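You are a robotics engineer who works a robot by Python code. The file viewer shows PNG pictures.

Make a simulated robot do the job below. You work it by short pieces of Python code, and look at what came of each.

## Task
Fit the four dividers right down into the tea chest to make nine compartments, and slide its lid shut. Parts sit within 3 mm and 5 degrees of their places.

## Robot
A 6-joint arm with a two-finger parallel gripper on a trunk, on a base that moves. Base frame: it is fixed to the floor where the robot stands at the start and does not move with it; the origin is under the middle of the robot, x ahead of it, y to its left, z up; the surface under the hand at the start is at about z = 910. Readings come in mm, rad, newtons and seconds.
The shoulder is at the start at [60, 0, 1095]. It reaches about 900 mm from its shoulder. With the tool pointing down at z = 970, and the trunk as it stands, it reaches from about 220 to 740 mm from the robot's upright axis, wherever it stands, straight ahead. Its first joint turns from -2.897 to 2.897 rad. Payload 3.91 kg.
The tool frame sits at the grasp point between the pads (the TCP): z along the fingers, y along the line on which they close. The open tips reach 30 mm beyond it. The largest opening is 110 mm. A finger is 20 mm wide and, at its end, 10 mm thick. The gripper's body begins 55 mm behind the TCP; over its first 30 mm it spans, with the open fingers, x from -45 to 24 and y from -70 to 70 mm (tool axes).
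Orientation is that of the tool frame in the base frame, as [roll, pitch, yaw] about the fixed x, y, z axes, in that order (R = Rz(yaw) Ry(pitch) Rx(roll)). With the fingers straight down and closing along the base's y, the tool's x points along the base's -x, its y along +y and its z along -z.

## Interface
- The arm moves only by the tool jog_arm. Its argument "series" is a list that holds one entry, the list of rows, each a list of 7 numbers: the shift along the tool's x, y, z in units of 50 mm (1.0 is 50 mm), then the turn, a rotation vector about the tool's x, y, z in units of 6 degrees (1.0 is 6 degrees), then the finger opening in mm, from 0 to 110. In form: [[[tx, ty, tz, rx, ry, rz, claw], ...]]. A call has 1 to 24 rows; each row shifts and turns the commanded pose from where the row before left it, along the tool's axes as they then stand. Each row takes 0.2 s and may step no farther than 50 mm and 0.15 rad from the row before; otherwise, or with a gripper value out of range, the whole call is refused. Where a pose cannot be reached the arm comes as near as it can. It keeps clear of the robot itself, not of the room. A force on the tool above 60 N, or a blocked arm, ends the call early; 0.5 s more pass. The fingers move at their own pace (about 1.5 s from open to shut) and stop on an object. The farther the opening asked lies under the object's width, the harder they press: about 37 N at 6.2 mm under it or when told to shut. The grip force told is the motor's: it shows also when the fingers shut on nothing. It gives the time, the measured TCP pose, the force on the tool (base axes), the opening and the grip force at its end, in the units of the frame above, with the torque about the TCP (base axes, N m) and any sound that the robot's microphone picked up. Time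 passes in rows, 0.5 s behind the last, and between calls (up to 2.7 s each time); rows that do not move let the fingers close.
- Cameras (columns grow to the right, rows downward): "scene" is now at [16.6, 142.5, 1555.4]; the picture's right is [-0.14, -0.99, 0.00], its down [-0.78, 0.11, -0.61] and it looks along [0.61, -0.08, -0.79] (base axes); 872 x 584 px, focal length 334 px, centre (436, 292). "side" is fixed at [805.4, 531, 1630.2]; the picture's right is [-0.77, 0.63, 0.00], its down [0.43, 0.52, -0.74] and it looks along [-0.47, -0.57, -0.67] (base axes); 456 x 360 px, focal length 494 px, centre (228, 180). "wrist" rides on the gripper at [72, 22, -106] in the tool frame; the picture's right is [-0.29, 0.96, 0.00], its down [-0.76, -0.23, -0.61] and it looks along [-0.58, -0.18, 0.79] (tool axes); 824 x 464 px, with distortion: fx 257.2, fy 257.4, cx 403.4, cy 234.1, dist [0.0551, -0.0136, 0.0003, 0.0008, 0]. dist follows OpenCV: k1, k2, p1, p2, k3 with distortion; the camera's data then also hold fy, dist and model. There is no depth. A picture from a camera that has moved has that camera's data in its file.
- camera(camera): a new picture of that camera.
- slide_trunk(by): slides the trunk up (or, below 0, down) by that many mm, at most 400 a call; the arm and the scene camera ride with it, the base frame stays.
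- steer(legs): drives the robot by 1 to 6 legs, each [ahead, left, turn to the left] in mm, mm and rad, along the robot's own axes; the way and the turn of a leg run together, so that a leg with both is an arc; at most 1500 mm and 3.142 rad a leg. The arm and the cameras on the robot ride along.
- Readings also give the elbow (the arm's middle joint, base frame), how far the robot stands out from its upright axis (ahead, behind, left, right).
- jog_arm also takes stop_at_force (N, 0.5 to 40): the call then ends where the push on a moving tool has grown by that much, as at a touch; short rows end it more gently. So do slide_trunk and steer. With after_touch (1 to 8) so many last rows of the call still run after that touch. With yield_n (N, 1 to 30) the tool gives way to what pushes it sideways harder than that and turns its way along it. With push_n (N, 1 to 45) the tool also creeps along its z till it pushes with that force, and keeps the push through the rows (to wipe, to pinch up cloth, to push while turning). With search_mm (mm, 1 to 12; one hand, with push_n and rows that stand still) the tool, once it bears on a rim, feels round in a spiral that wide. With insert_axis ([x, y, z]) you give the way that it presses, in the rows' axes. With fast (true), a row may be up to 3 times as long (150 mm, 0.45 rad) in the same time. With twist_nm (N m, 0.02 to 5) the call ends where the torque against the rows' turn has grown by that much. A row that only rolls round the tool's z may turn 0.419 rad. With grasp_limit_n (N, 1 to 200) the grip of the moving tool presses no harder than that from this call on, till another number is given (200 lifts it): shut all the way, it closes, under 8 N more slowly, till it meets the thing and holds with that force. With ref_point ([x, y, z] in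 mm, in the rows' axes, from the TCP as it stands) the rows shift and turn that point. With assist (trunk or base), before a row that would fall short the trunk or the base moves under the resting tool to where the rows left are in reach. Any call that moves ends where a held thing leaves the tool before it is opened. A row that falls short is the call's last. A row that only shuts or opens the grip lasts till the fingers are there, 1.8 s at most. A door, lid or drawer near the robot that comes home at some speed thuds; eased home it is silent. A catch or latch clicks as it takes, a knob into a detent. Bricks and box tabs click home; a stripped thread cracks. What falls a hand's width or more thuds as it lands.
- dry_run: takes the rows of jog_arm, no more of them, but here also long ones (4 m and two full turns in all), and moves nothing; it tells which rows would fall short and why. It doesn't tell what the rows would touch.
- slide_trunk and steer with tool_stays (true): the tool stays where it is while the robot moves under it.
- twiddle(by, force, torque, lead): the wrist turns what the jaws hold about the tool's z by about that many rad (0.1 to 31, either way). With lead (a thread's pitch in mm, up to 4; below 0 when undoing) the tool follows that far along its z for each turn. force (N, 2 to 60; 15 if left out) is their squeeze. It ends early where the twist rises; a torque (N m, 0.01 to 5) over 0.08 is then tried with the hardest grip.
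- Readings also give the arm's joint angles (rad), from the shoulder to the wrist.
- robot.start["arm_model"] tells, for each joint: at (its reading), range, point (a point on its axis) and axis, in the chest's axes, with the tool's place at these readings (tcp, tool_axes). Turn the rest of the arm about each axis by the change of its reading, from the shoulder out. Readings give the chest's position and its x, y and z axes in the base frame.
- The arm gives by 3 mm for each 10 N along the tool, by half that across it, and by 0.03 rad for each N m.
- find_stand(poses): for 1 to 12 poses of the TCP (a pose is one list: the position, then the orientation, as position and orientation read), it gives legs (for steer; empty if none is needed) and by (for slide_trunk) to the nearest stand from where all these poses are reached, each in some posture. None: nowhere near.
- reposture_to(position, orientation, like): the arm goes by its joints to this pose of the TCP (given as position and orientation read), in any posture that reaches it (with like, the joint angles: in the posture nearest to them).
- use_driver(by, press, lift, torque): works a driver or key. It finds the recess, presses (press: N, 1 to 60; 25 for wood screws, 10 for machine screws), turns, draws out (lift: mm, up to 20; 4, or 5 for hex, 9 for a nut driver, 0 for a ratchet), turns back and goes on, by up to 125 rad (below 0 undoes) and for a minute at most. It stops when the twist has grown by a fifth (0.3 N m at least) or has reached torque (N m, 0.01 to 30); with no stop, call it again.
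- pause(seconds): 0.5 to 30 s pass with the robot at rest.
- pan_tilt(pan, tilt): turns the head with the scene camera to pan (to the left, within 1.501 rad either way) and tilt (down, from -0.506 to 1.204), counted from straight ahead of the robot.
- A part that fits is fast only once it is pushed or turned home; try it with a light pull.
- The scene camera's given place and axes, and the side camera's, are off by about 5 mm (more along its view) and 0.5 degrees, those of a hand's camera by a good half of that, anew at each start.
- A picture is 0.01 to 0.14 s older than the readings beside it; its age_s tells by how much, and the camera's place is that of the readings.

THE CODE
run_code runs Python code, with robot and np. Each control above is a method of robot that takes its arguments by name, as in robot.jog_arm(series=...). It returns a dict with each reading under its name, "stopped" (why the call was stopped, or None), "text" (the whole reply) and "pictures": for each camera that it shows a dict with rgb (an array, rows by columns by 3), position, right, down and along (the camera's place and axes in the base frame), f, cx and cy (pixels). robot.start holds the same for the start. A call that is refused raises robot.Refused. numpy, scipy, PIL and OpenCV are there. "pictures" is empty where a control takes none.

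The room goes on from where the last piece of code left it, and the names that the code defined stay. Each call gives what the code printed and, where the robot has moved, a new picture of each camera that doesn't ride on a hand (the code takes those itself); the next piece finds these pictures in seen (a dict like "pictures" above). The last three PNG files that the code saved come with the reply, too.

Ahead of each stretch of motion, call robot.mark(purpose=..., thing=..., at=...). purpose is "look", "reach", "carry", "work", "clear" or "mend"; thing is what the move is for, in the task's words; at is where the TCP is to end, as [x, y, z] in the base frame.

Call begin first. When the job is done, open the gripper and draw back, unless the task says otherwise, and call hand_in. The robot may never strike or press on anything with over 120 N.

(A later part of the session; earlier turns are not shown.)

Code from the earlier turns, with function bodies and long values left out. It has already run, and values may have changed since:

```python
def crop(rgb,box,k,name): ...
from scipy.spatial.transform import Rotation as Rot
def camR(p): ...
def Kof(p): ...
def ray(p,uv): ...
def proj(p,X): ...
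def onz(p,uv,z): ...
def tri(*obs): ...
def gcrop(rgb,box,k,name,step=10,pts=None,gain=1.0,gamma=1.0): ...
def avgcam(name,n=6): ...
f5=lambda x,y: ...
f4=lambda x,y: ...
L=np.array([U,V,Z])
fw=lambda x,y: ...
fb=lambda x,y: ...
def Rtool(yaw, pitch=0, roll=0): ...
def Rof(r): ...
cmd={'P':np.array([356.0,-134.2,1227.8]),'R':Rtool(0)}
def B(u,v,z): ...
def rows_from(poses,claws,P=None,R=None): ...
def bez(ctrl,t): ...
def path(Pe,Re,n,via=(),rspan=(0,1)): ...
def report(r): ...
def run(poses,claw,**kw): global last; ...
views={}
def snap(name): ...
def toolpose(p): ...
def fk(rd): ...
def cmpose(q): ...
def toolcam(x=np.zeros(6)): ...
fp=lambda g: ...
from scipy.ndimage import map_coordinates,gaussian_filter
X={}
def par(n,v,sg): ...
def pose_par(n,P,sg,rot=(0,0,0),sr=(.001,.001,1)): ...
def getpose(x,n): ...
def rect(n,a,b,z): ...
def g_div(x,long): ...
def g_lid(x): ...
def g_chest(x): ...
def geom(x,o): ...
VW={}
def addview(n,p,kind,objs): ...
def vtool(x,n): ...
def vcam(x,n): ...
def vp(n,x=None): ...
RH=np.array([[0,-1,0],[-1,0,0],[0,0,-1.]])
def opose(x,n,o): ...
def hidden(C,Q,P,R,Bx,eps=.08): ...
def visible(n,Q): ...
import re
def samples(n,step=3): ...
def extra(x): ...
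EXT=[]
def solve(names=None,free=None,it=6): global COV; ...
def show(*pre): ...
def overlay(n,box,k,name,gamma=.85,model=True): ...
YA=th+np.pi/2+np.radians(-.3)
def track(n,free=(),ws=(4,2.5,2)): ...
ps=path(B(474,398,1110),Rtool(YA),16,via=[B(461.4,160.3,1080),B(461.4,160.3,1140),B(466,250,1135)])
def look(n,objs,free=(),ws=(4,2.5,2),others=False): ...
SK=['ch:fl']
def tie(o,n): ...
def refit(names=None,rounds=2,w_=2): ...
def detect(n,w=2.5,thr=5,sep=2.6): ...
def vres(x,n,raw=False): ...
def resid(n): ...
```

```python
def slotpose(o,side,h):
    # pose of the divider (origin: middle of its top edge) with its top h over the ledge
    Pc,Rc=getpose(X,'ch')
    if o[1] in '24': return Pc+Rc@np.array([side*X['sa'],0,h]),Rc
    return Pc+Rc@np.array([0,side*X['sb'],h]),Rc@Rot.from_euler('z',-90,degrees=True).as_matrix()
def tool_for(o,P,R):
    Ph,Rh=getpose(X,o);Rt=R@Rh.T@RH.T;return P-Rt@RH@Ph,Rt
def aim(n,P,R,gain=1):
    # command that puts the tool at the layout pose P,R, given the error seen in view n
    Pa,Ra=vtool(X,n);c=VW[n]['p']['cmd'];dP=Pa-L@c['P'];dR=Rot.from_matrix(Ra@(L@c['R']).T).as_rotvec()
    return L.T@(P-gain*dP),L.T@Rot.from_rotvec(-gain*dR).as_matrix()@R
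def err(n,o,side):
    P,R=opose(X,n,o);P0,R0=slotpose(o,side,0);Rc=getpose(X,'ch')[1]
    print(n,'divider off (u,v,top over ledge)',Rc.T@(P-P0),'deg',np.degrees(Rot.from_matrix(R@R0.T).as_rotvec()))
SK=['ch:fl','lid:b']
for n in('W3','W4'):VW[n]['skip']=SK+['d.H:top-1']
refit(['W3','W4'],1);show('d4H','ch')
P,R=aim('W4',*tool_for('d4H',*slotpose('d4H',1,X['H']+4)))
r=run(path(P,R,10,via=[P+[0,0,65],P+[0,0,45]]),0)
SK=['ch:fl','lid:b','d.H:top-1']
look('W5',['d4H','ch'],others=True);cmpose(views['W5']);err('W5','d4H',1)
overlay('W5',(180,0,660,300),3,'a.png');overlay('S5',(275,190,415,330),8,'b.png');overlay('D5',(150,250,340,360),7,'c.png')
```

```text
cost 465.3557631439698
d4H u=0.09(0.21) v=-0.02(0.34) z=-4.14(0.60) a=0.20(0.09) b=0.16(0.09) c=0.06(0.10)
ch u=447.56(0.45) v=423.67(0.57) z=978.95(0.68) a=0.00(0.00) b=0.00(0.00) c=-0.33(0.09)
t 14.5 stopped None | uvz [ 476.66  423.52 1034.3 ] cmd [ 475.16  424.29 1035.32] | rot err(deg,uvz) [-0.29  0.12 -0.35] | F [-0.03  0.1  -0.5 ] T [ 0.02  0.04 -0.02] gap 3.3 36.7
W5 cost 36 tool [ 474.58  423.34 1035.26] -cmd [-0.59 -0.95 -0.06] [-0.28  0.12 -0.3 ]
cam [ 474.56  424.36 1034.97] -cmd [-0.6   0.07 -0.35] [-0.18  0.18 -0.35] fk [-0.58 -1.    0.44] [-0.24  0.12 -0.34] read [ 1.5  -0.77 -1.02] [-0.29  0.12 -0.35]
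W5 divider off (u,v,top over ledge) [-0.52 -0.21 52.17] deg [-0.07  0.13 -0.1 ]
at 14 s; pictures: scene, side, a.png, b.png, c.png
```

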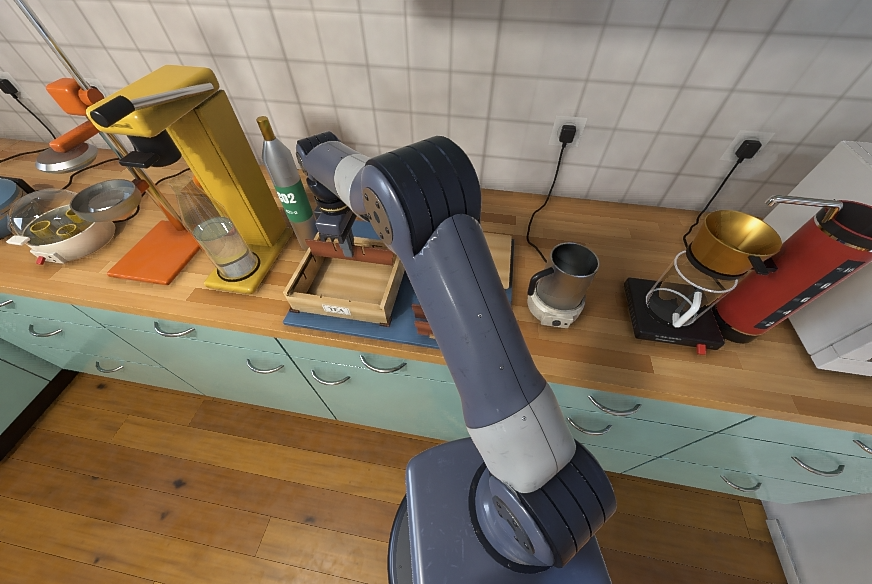

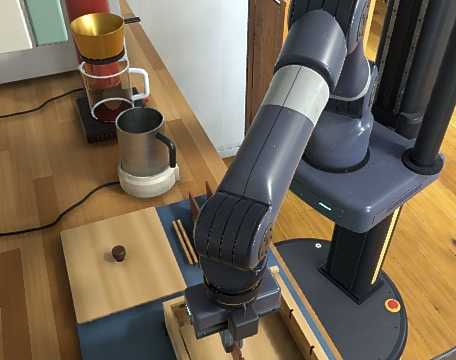

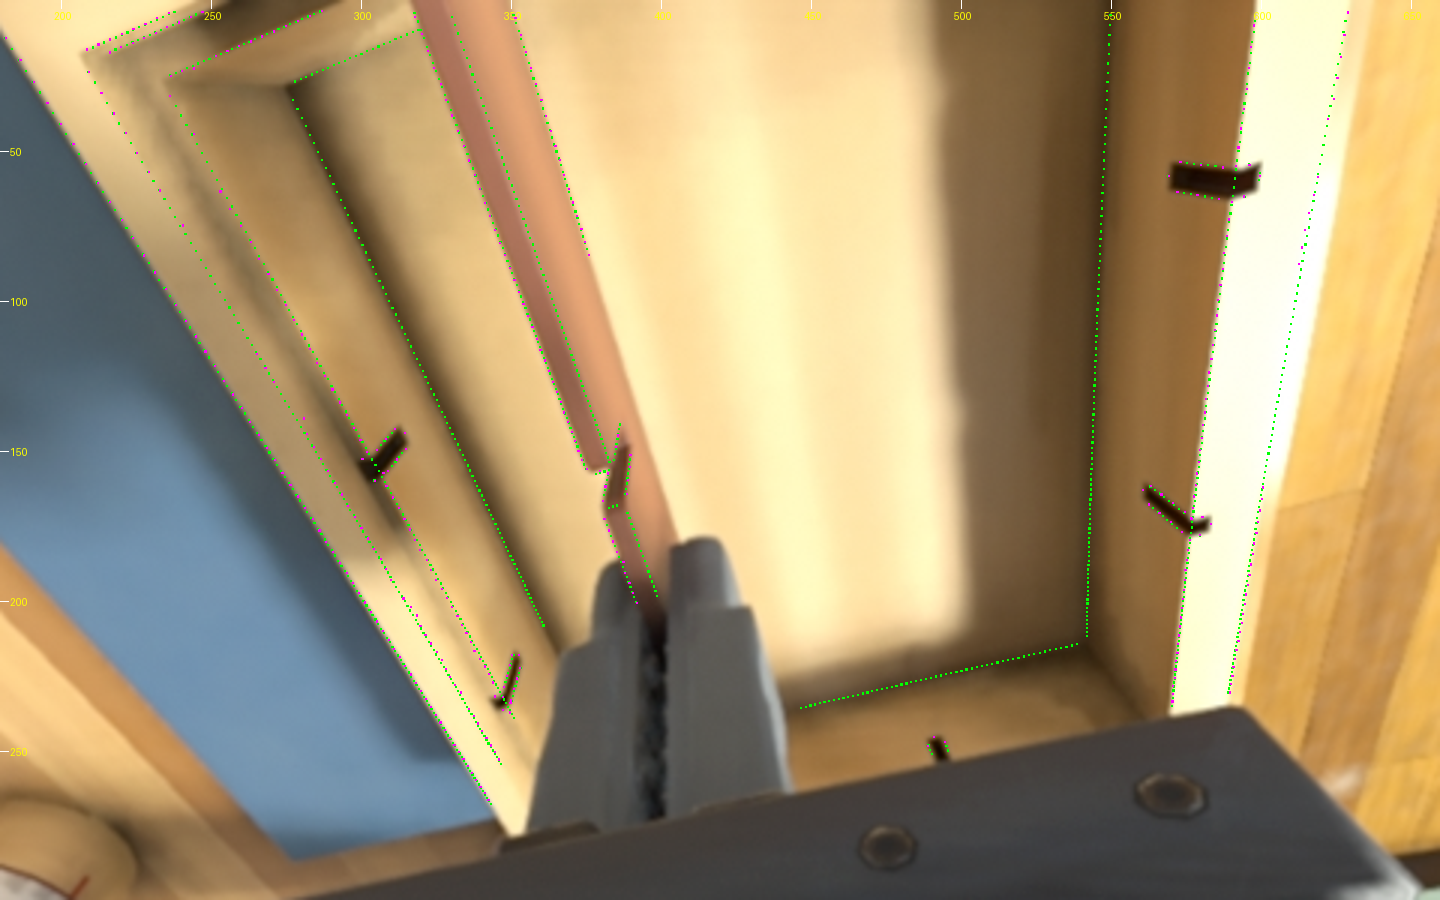

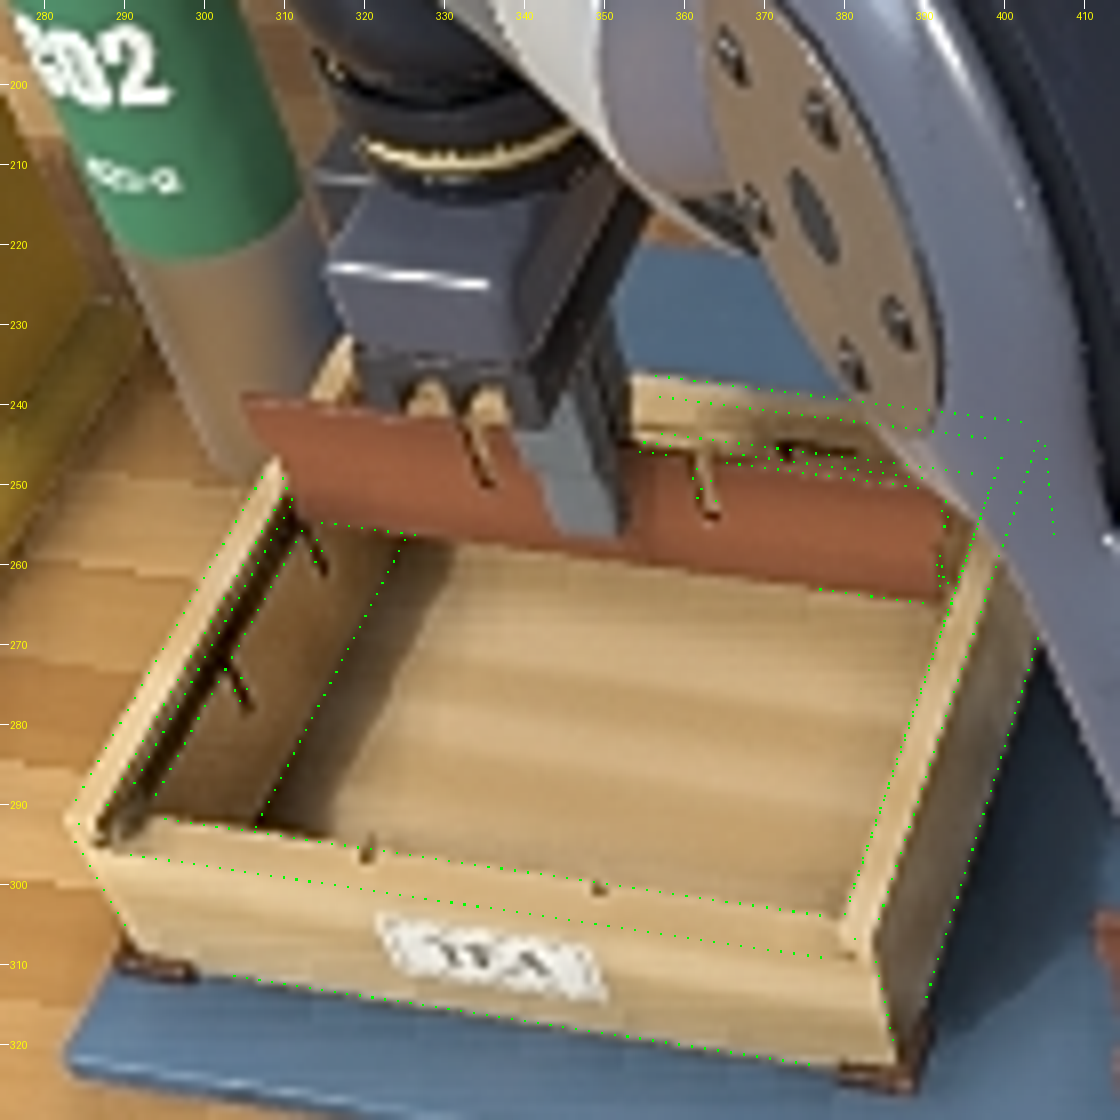

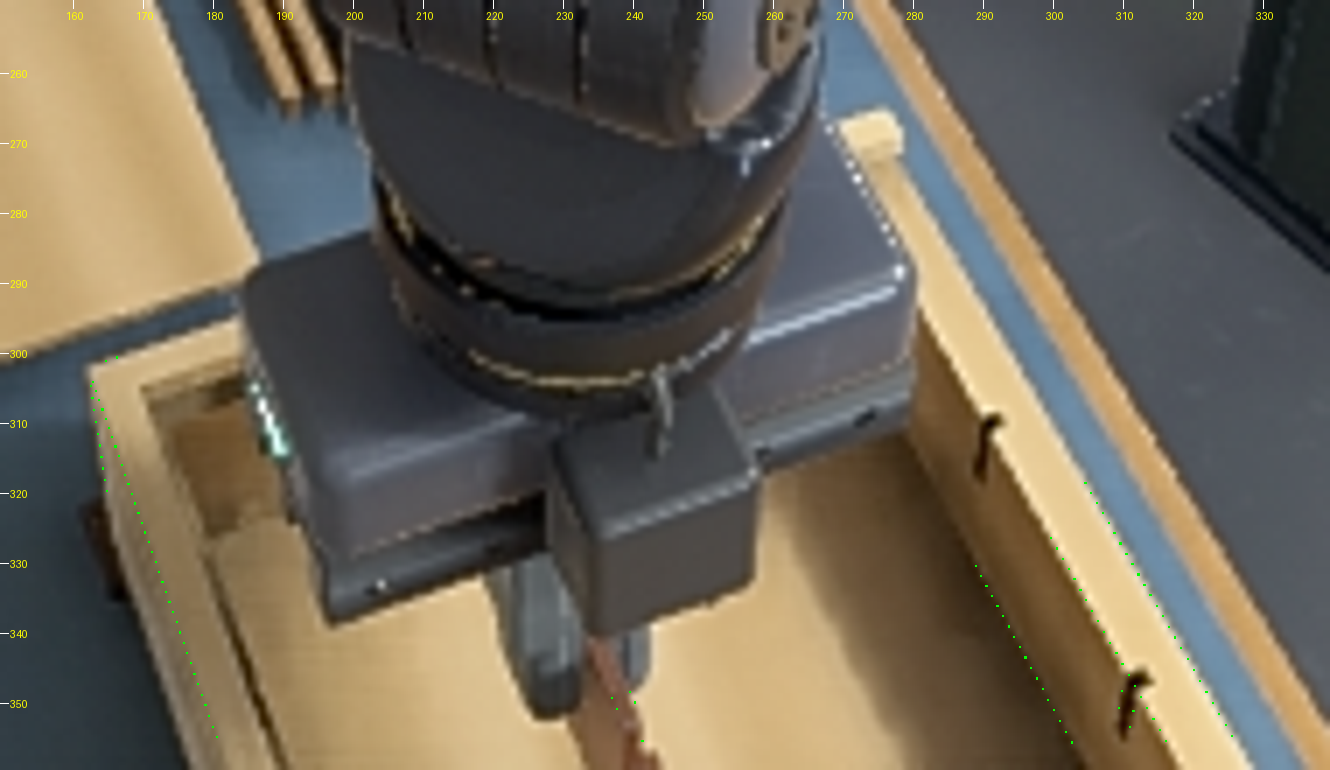

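```python
def drop(n):
    VW.pop(n)
    for k in [k for k in X if k.startswith(n+'.')]:X.pop(k)
drop('S5');drop('D5')
refit(['W5'],1);show('','d4H','ch');err('W5','d4H',1)
def resync(r):
    # after a stop the aim is taken to be where the tool is
    pass
P,R=aim('W5',*tool_for('d4H',*slotpose('d4H',1,27)))
r=run(path(P,R,7,via=[P+[0,0,23],P+[0,0,20]],rspan=(0,.3)),0,stop_at_force=6)
look('W6',['d4H','ch']);cmpose(views['W6']);err('W6','d4H',1)
overlay('W6',(180,0,660,300),3,'a.png')
```

```text
cost 492.5872696494754
 T=3.66(0.02) H=47.37(0.14) He=22.00(5.00) LeL=101.34(0.23) LbL=97.46(0.21) LeS=86.37(0.20) LbS=82.45(0.17) SL=32.66(0.06) SS=27.68(0.06) Ws=5.42(0.05) lidA=91.03(0.15) lidB=104.89(0.18) lidT=5.00(2.00) a=82.98(0.12) b=97.87(0.14) A=95.92(0.13) Bv=110.78(0.16) al=87.21(0.14) bl=101.87(0.15) ht=11.06(0.12) hg=5.09(0.18) hf=51.00(4.00) sa=27.65(0.06) sb=32.65(0.05) ws=4.78(0.06) ds=3.88(0.10) hs=22.25(0.18) hb=55.06(0.26) bg=106.00(2.00) blw=0.04(0.07) blo=0.21(0.15)
d4H u=0.07(0.21) v=-0.09(0.33) z=-4.14(0.60) a=0.20(0.09) b=0.21(0.08) c=0.05(0.09)
ch u=447.90(0.37) v=423.81(0.48) z=978.84(0.65) a=0.00(0.00) b=0.00(0.00) c=-0.41(0.08)
W5 divider off (u,v,top over ledge) [-0.61 -0.27 52.2 ] deg [-0.06  0.18 -0.07]
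t 16.2 stopped None | uvz [ 474.79  425.14 1008.5 ] cmd [ 475.76  424.55 1010.11] | rot err(deg,uvz) [-0.18  0.13 -0.19] | F [-0.55 -0.59 -0.8 ] T [0.   0.02 0.01] gap 3.3 37.7
W6 cost 27 tool [ 474.87  424.36 1009.8 ] -cmd [-0.89 -0.2  -0.32] [-0.15  0.11 -0.05]
cam [ 476.02  424.41 1009.64] -cmd [ 0.26 -0.15 -0.47] [-0.1   0.11 -0.  ] fk [-2.07 -0.25 -0.47] [-0.18  0.26 -0.01] read [-0.97  0.58 -1.61] [-0.18  0.13 -0.19]
W6 divider off (u,v,top over ledge) [-0.6   0.64 26.82] deg [ 0.12 -0.02  0.28]
at 16 s; pictures: scene, side, a.png
```

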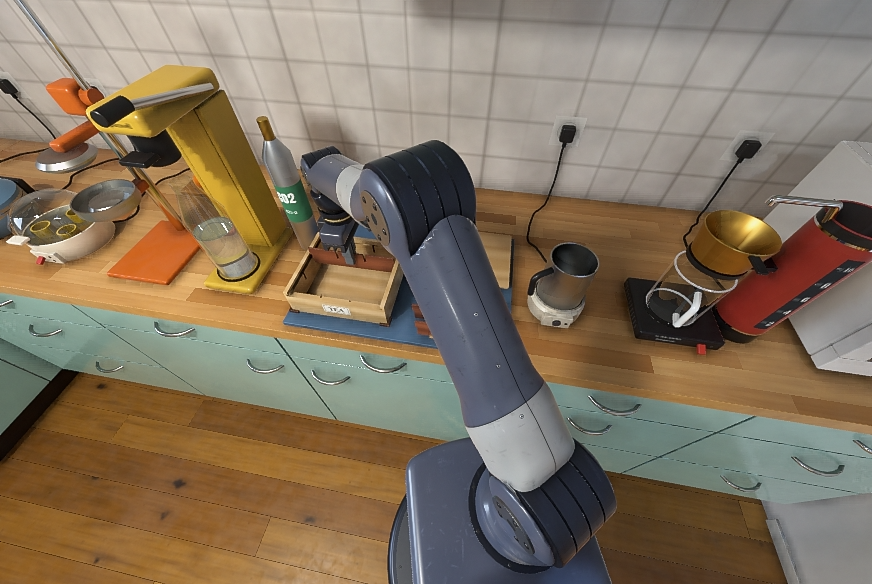

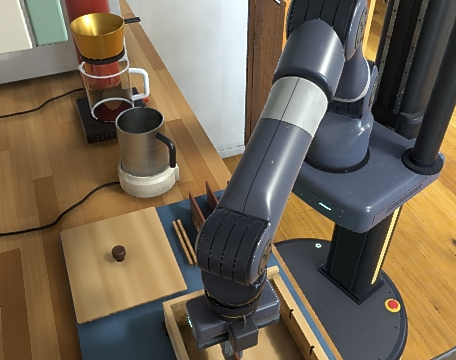

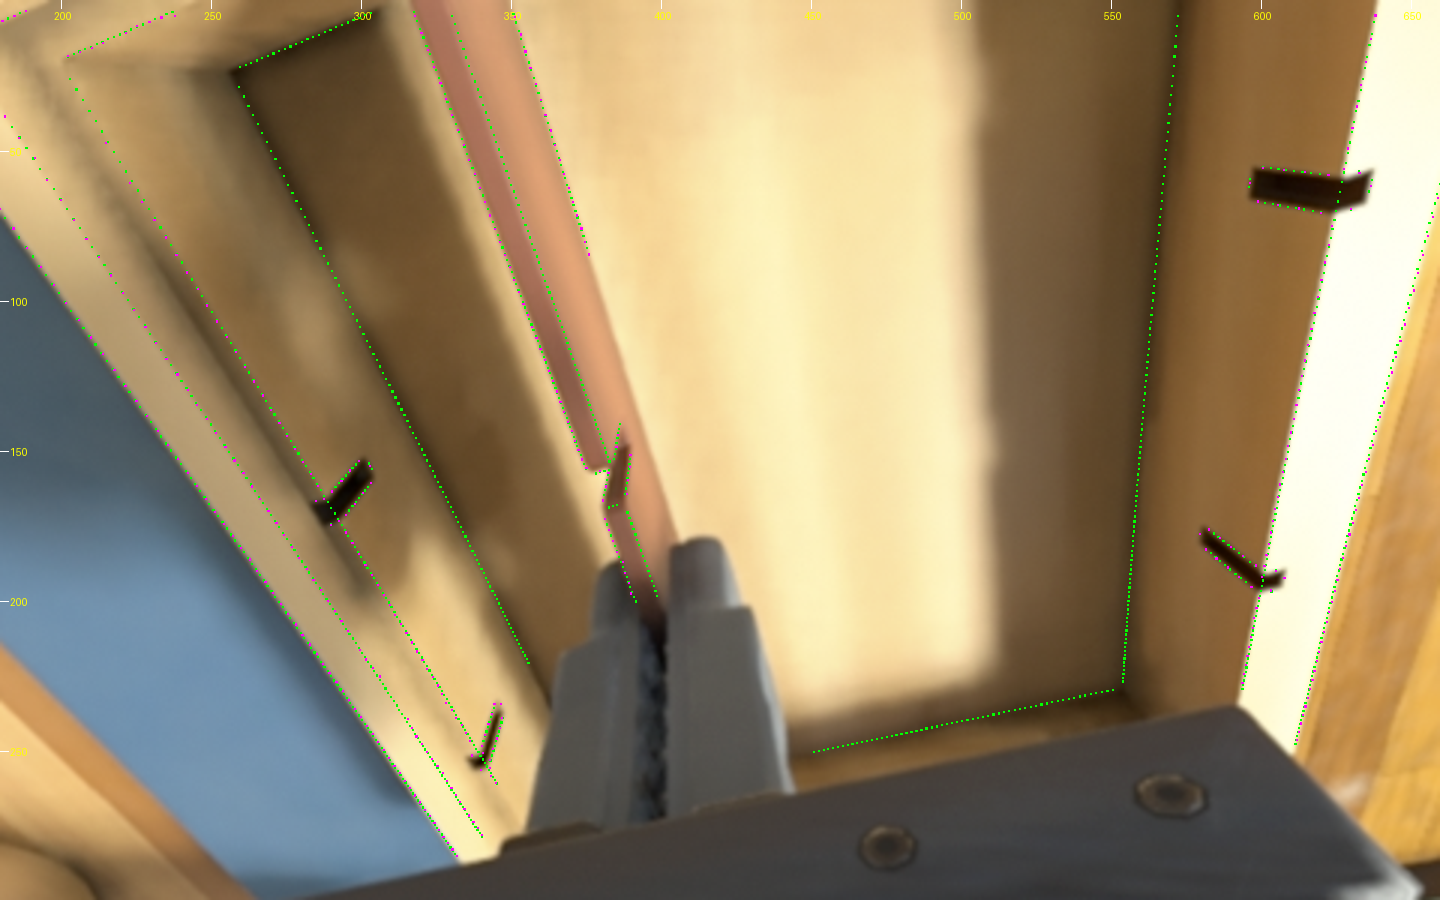

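```python
P,R=aim('W6',*tool_for('d4H',*slotpose('d4H',1,-5)))
P=P+B(0,.2,0)
ps=[(P+[0,0,dz],R) for dz in (30.5,28.5,26,23,19,15,11,8,6,4,2,0)]
r=run(ps,0,stop_at_force=6);print(r['text'])
look('W7',['d4H','ch']);cmpose(views['W7']);err('W7','d4H',1)
overlay('W7',(140,0,700,300),3,'a.png')
```

```text
t 19.4 stopped stopped in row 12: the force on the tool changed by as much as was asked; the commanded pose now lies on the row's line, as far along as the tool got | uvz [475.93 423.5  980.3 ] cmd [476.35 424.11 978.3 ] | rot err(deg,uvz) [-0.12  0.11  0.09] | F [-0.08  0.6   1.5 ] T [-0.08  0.01 -0.02] gap 3.3 36.9
time_s: 19.4
position: [580.8, 261.8, 980.3]
orientation: [-3.138, -0.003, -1.88]
contact_force: [0.1, 0.6, 1.5]
ft_torque: [-0.07, 0.03, -0.02]
finger_gap: 3.3
finger_force: 36.9
joint angles: [-0.466, 0.944, 0.0, 0.986, -0.003, 1.211, -0.796]
elbow: [310.0, 125.7, 1333.3]
joints allow a turn about the tool's z of: [3.665, -2.094]
trunk travel left (down, up): [-535.0, 55.0]
robot x, y, heading: [0.0, 1.0, -0.002]
stands out: [641.0, 296.0, 314.0, 296.0]
chest position: [0.6, 1.9, 1095.3]
chest axes: [[1.0, 0.0, -0.001], [0.0, 1.0, -0.0011], [0.001, 0.0011, 1.0]]
head pan, tilt: [-0.138, 0.911]
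stopped in row 12: the force on the tool changed by as much as was asked; the commanded pose now lies on the row's line, as far along as the tool got
W7 cost 45 tool [475.58 423.7  981.36] -cmd [-0.78 -0.41  3.06] [-0.1   0.05  0.19]
cam [475.53 424.36 981.67] -cmd [-0.82  0.24  3.38] [-0.06  0.02  0.23] fk [-1.37 -0.44  3.03] [-0.1   0.21  0.18] read [-0.42 -0.61  2.  ] [-0.12  0.11  0.09]
W7 divider off (u,v,top over ledge) [ 0.12 -0.01 -1.62] deg [ 0.05 -0.06  0.24]
at 19 s; pictures: scene, side, a.png
```

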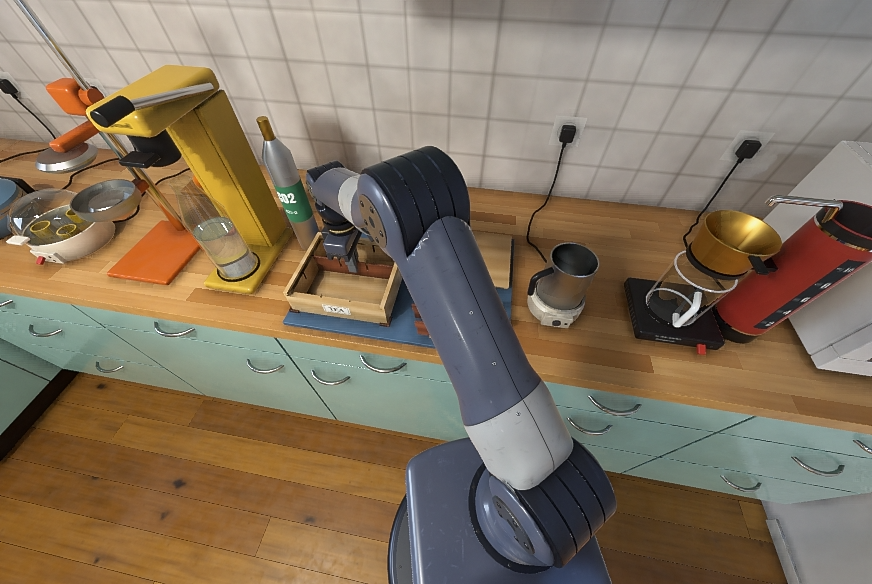

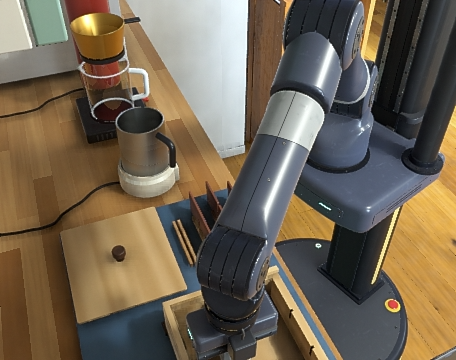

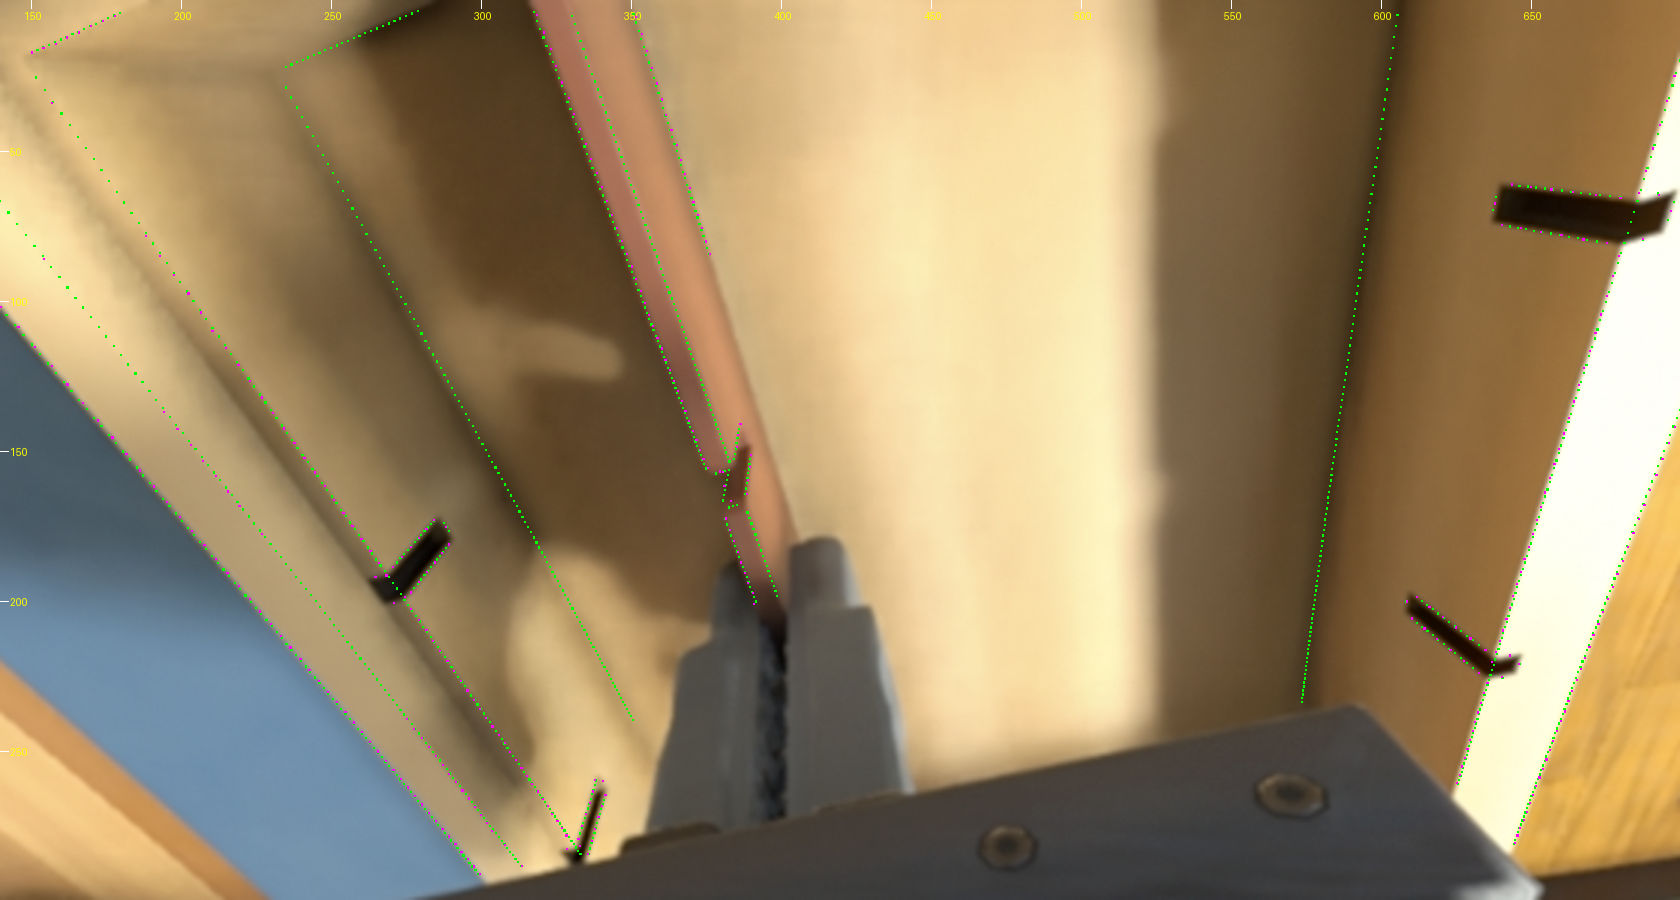

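```python
cmd['P']=cmd['P']+[0,0,2.3]
def uvz(): return L@cmd['P']
def here(): return (cmd['P'],cmd['R'])
def RL(rv,yaw): return L.T@Rot.from_rotvec(np.radians(rv)).as_matrix()@L@Rtool(yaw)
c=uvz()
robot.mark(purpose='clear',thing='first long divider',at=cmd['P'].tolist())
r=run([here()],26)
print(getpose(X,'d2')[0],X['d2.c'])
g=getpose(X,'d2')[0]+[0,0,5.3]
robot.mark(purpose='reach',thing='second long divider',at=B(*g).tolist())
def arch(c,g,h0,h1): return [B(c[0],c[1],(c[2]+h0)/2+10),B(c[0],c[1],h0),B(g[0],g[1],h1),B(g[0],g[1],(g[2]+h1)/2+10)]
ps=path(B(*g),RL([.15,0,0],YA),22,via=arch(c,g,1125,1125),rspan=(.2,.8))
print(np.array([L@p[0] for p in ps]))
```

```text
t 19.9 stopped None | uvz [475.65 423.73 980.2 ] cmd [476.35 424.11 980.6 ] | rot err(deg,uvz) [-0.23  0.17  0.15] | F [-0.1  -0.35  0.5 ] T [0.02 0.02 0.04] gap 26.2 0.0
[381.03 161.15 970.87] -0.4170302614990085
[[ 476.35  424.1   987.02]
 [ 476.29  423.96  996.64]
 [ 476.02  423.2  1009.34]
 [ 475.13  420.73 1024.77]
 [ 472.93  414.68 1041.94]
 [ 468.79  403.26 1058.77]
 [ 462.68  386.4  1072.98]
 [ 455.11  365.51 1083.65]
 [ 446.59  342.02 1090.87]
 [ 437.52  317.   1094.93]
 [ 428.2   291.27 1096.04]
 [ 418.88  265.57 1094.26]
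 [ 409.85  240.66 1089.49]
 [ 401.42  217.39 1081.51]
 [ 393.99  196.89 1070.02]
 [ 388.09  180.63 1055.05]
 [ 384.19  169.86 1037.74]
 [ 382.16  164.26 1020.39]
 [ 381.33  161.98 1004.92]
 [ 381.08  161.29  992.22]
 [ 381.03  161.16  982.6 ]
 [ 381.03  161.15  976.17]]
at 20 s; pictures: scene, side
```

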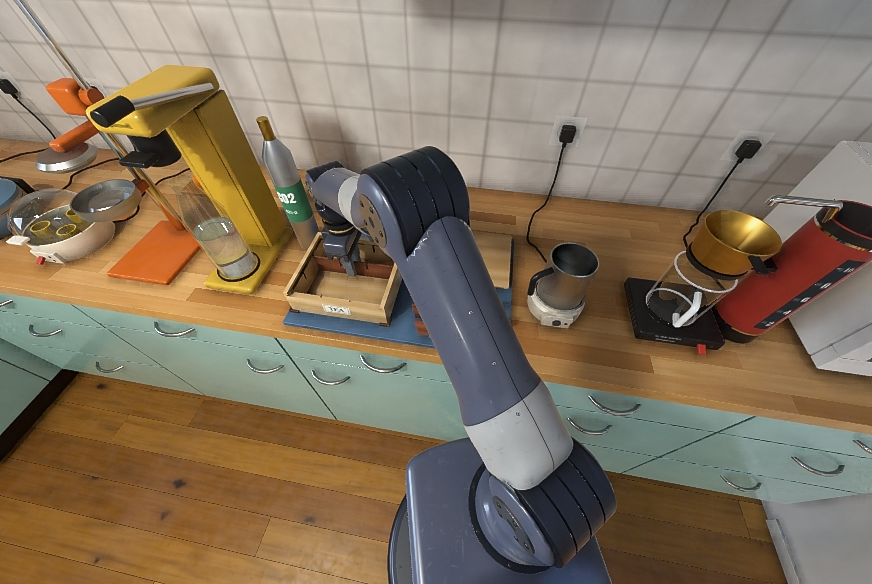

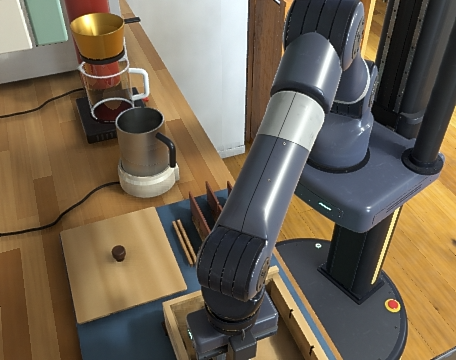

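```python
r=run(ps,26)
look('W8',['d1','d2','d3','lid']);cmpose(views['W8'])
print(getpose(X,'d2')[0])
overlay('W8',(140,0,700,300),3,'a.png')
gcrop(avgcam('side',2)['rgb'],(150,250,340,360),7,'b.png')
```

```text
t 25.5 stopped None | uvz [381.01 160.59 975.4 ] cmd [381.03 161.15 976.17] | rot err(deg,uvz) [0.02 0.15 0.04] | F [ 1.1  -0.18  1.4 ] T [-0.01 -0.01  0.01] gap 26.2 0.1
W8 cost 66 tool [380.28 160.38 976.37] -cmd [-0.75 -0.77  0.2 ] [0.23 0.02 0.1 ]
cam [380.61 160.7  975.33] -cmd [-0.42 -0.45 -0.85] [ 0.18 -0.03  0.21] fk [-0.8  -0.07 -1.43] [ 0.18 -0.06  0.13] read [-0.02 -0.56 -0.77] [0.02 0.15 0.04]
[381.03 161.15 970.87]
at 26 s; pictures: scene, side, a.png, b.png
```

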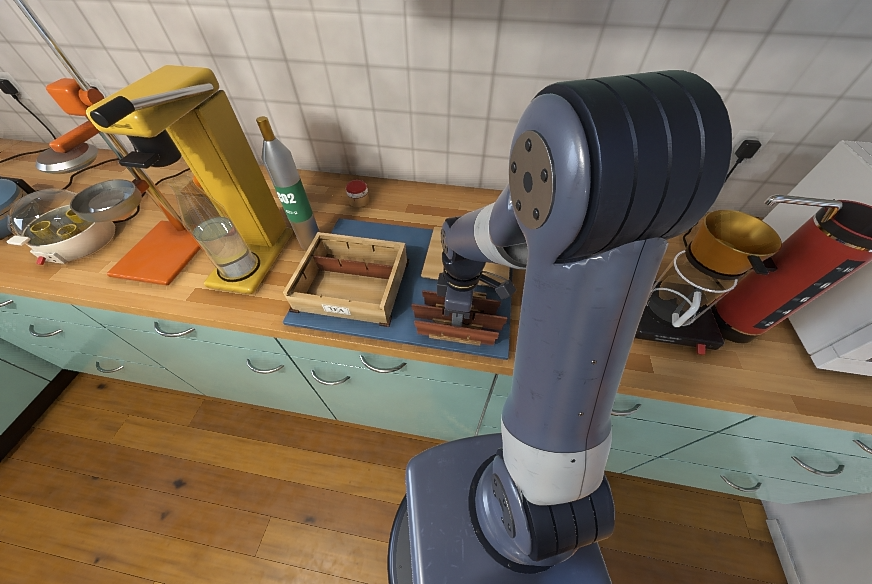

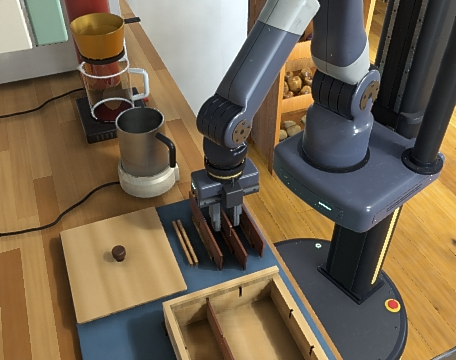

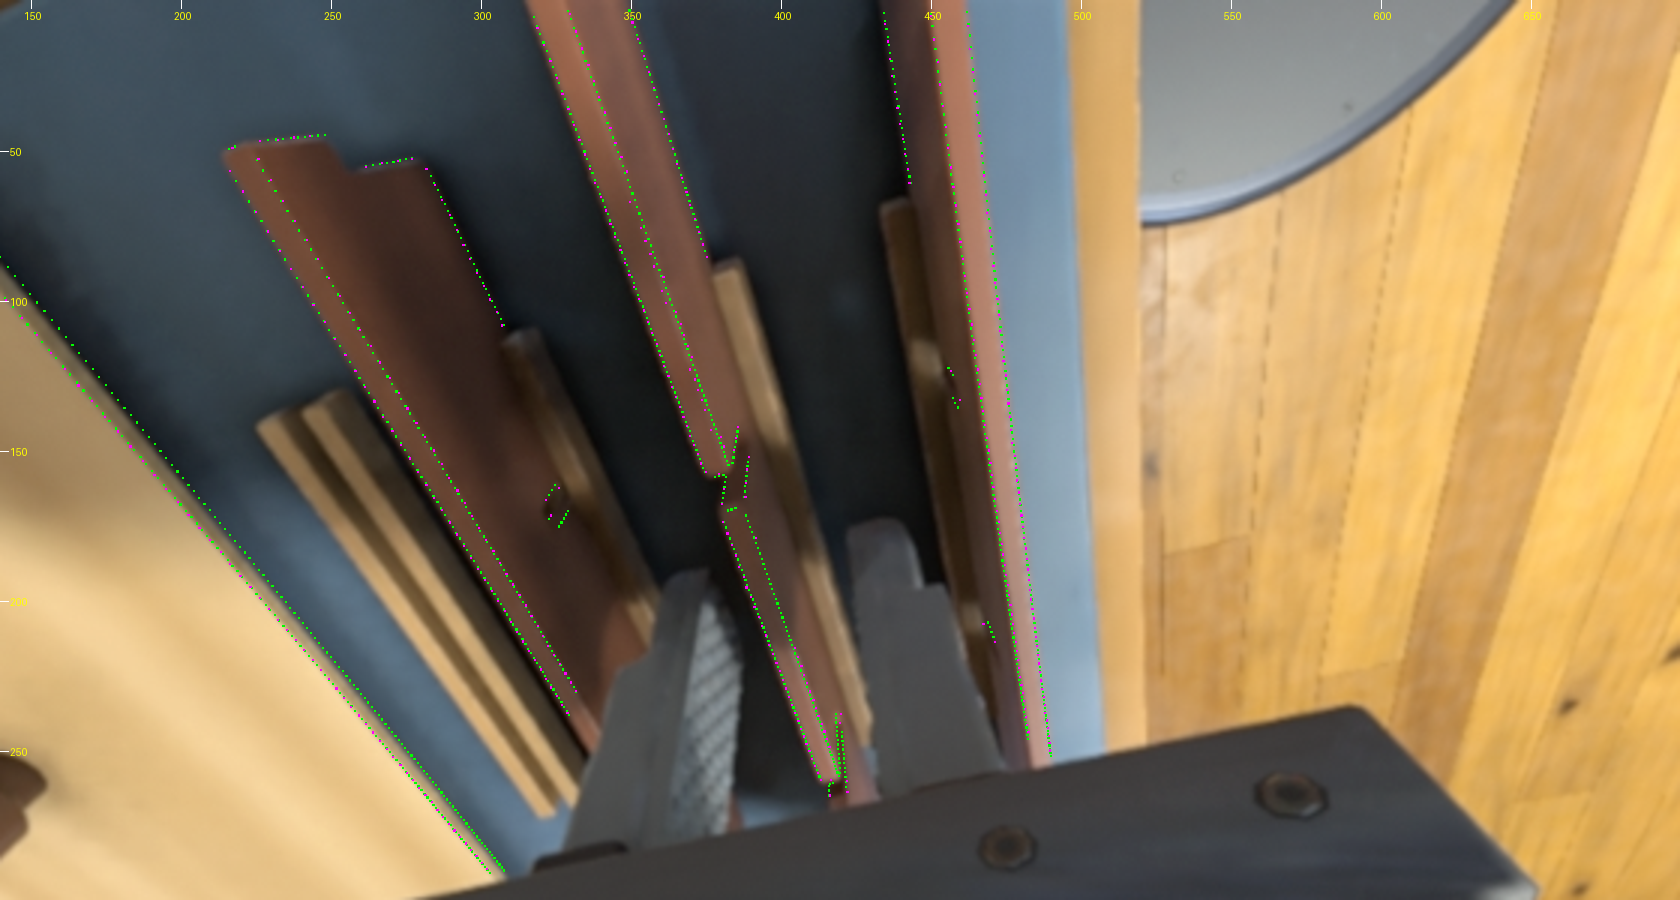

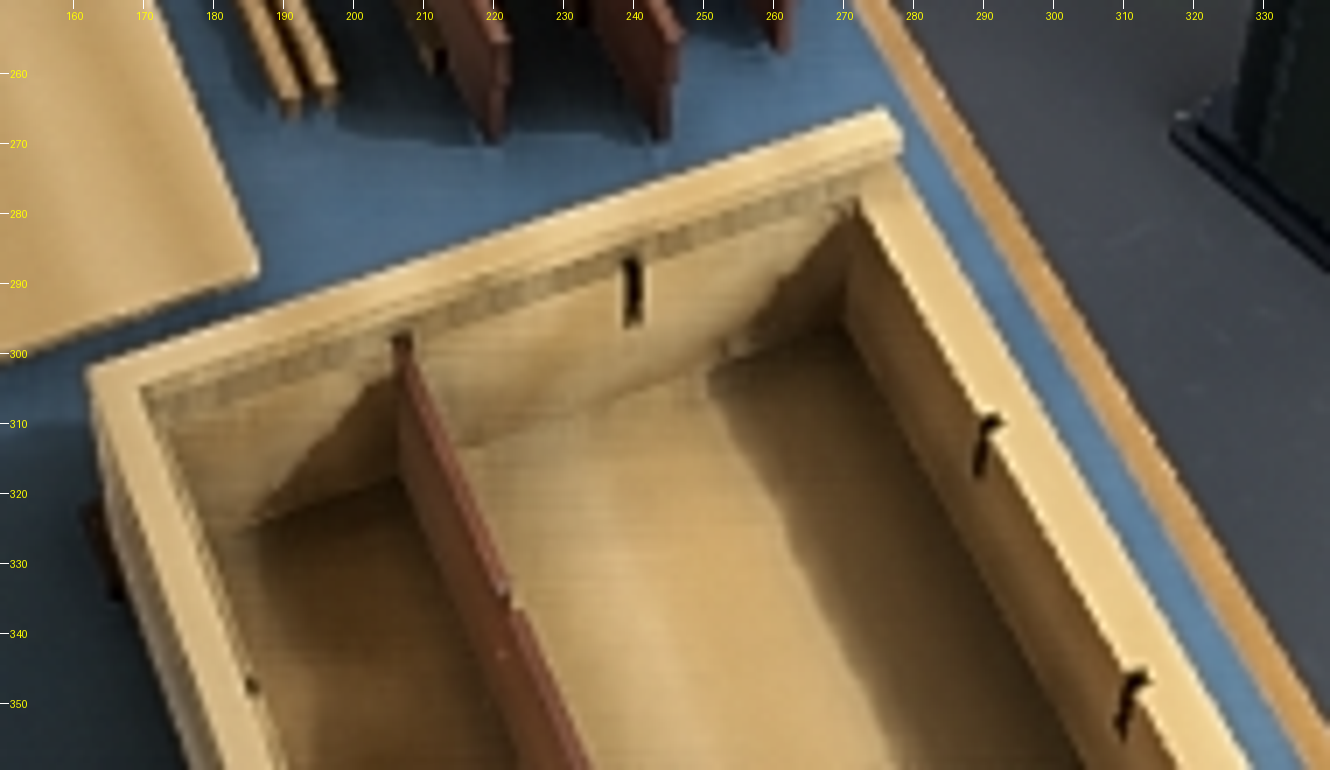

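```python
r=run([(cmd['P']+B(.5,0,0),cmd['R'])]*2,0)
pose_par('d2H',(0.1,.7,-5.5),(.3,3,3),rot=(-.2,.2,0.05),sr=(1,.2,.2))
EXT.append(tie('d2','W9'))
look('W9',['d1','d2H','d3','lid'],['d2H'])
Pd,Rd=slotpose('d4',1,-1.6)
pose_par('d4c',Pd,(.5,.5,1),rot=(0,0,X['ch.c']),sr=(.2,1.,.4))
refit(['W6','W7','W8','W9'],1);show('','d2H','d4H','ch','mount')
assert 2<r['finger_gap']<5
P,R=aim('W6',*tool_for('d2H',*slotpose('d2H',-1,X['H']+5)))
c=uvz();g=L@P
robot.mark(purpose='carry',thing='second long divider',at=B(g[0],g[1],982).tolist())
ps=path(P,R,24,via=[B(c[0],c[1],1070),B(c[0],c[1],1130),B(g[0],g[1],1135),B(g[0],g[1],1105),B(g[0],g[1],1075)],rspan=(.2,.8))
print(np.array([L@p[0] for p in ps]))
```

```text
t 26.5 stopped None | uvz [381.53 159.28 977.1 ] cmd [381.53 161.15 976.17] | rot err(deg,uvz) [-0.09  0.15  0.04] | F [-0.38 -0.12  0.5 ] T [ 0.04  0.02 -0.04] gap 3.3 36.6
W9 cost 54 tool [381.17 159.7  976.5 ] -cmd [-0.36 -1.44  0.33] [0.15 0.05 0.12]
cost 650.1561723330733
 T=3.72(0.02) H=47.14(0.11) He=22.00(5.00) LeL=101.39(0.21) LbL=97.52(0.19) LeS=86.43(0.12) LbS=82.51(0.12) SL=32.68(0.05) SS=27.73(0.05) Ws=5.51(0.04) lidA=91.05(0.12) lidB=104.83(0.14) lidT=5.00(2.00) a=83.01(0.10) b=97.85(0.12) A=96.02(0.11) Bv=110.83(0.13) al=87.38(0.11) bl=101.97(0.12) ht=10.87(0.08) hg=4.79(0.14) hf=51.00(4.00) sa=27.68(0.05) sb=32.66(0.04) ws=4.78(0.03) ds=3.90(0.06) hs=22.20(0.09) hb=55.24(0.25) bg=106.00(2.00) blw=0.16(0.05) blo=0.20(0.15)
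d2H u=0.12(0.18) v=1.43(0.33) z=-5.68(0.59) a=-0.23(0.09) b=0.02(0.10) c=-0.00(0.10)
d4H u=0.09(0.17) v=-0.10(0.31) z=-4.29(0.57) a=0.20(0.09) b=0.23(0.07) c=0.04(0.07)
ch u=447.86(0.28) v=424.00(0.40) z=978.62(0.58) a=0.00(0.00) b=0.00(0.00) c=-0.40(0.06)
mount u=0.91(0.29) v=0.17(0.19) z=0.25(0.52) a=0.13(0.03) b=-0.17(0.03) c=-0.12(0.06)
[[ 381.53  161.15  981.53]
 [ 381.54  161.21  989.38]
 [ 381.59  161.54  999.67]
 [ 381.75  162.58 1012.25]
 [ 382.14  165.23 1026.8 ]
 [ 382.98  170.76 1042.63]
 [ 384.43  180.38 1058.43]
 [ 386.53  194.33 1072.73]
 [ 389.17  211.84 1084.66]
 [ 392.19  231.85 1094.11]
 [ 395.45  253.46 1101.28]
 [ 398.84  275.97 1106.38]
 [ 402.29  298.82 1109.6 ]
 [ 405.71  321.52 1111.02]
 [ 409.04  343.62 1110.66]
 [ 412.21  364.64 1108.39]
 [ 415.13  384.03 1103.93]
 [ 417.68  400.92 1096.68]
 [ 419.59  413.61 1085.98]
 [ 420.59  420.23 1072.88]
 [ 420.91  422.31 1060.46]
 [ 420.97  422.72 1050.17]
 [ 420.97  422.77 1042.32]
 [ 420.97  422.77 1036.96]]
at 27 s; pictures: scene, side
```

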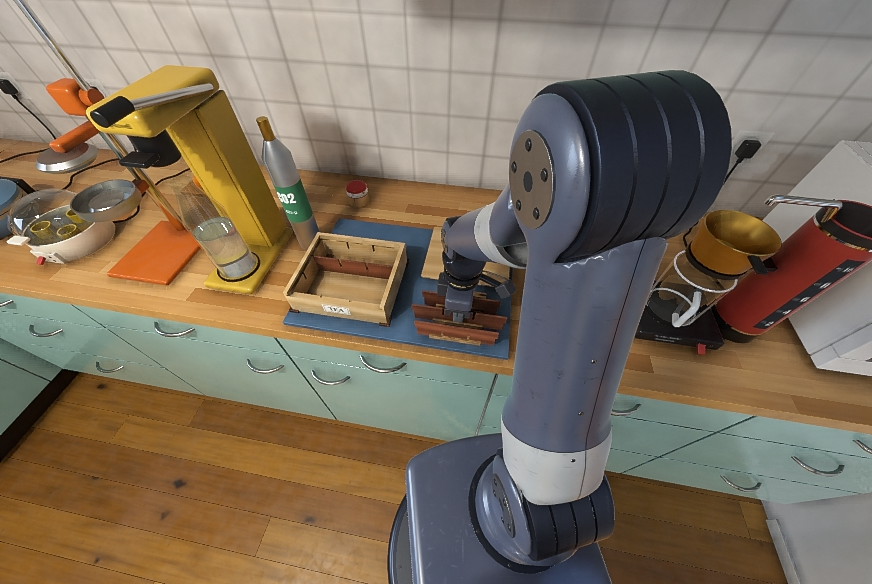

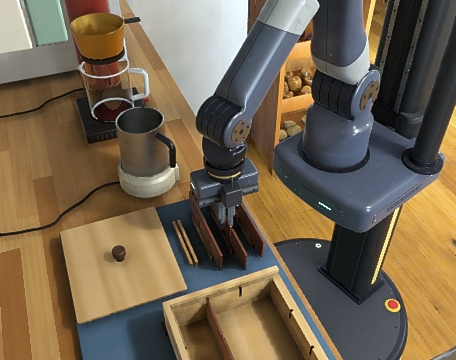

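```python
r=run(ps,0)
look('W10',['d2H','d4c','ch'],['d4c']);cmpose(views['W10']);err('W10','d2H',-1);show('d4c')
refit(['W10'],1);err('W10','d2H',-1);show('d4c','ch','d2H')
overlay('W10',(140,0,700,300),3,'a.png')
```

```text
t 32.3 stopped None | uvz [ 420.03  422.33 1036.4 ] cmd [ 420.97  422.77 1036.96] | rot err(deg,uvz) [-0.32  0.28  0.09] | F [-0.32 -0.31 -0.1 ] T [-0.01  0.05 -0.03] gap 3.3 36.9
W10 cost 56 tool [ 420.48  422.98 1036.89] -cmd [-0.49  0.22 -0.07] [-0.16  0.13  0.15]
cam [ 420.41  423.12 1037.25] -cmd [-0.56  0.35  0.29] [-0.17  0.16  0.25] fk [ 0.43 -1.58  1.15] [-0.08  0.06  0.18] read [-0.95 -0.44 -0.56] [-0.32  0.28  0.09]
W10 divider off (u,v,top over ledge) [ 0.42  0.24 52.6 ] deg [-0.02  0.02  0.2 ]
d4c u=476.03(0.12) v=424.07(0.10) z=975.72(0.27) a=0.08(0.14) b=-0.38(0.16) c=-0.16(0.07)
cost 697.0666701497544
W10 divider off (u,v,top over ledge) [ 0.42  0.18 52.61] deg [-0.01  0.2   0.26]
d4c u=475.87(0.26) v=423.69(0.30) z=976.29(0.52) a=0.00(0.15) b=-0.37(0.17) c=-0.19(0.10)
ch u=447.78(0.24) v=423.66(0.30) z=979.08(0.49) a=0.00(0.00) b=0.00(0.00) c=-0.40(0.06)
d2H u=0.05(0.17) v=1.21(0.28) z=-5.27(0.52) a=-0.23(0.09) b=0.19(0.09) c=0.05(0.08)
at 32 s; pictures: scene, side, a.png
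```

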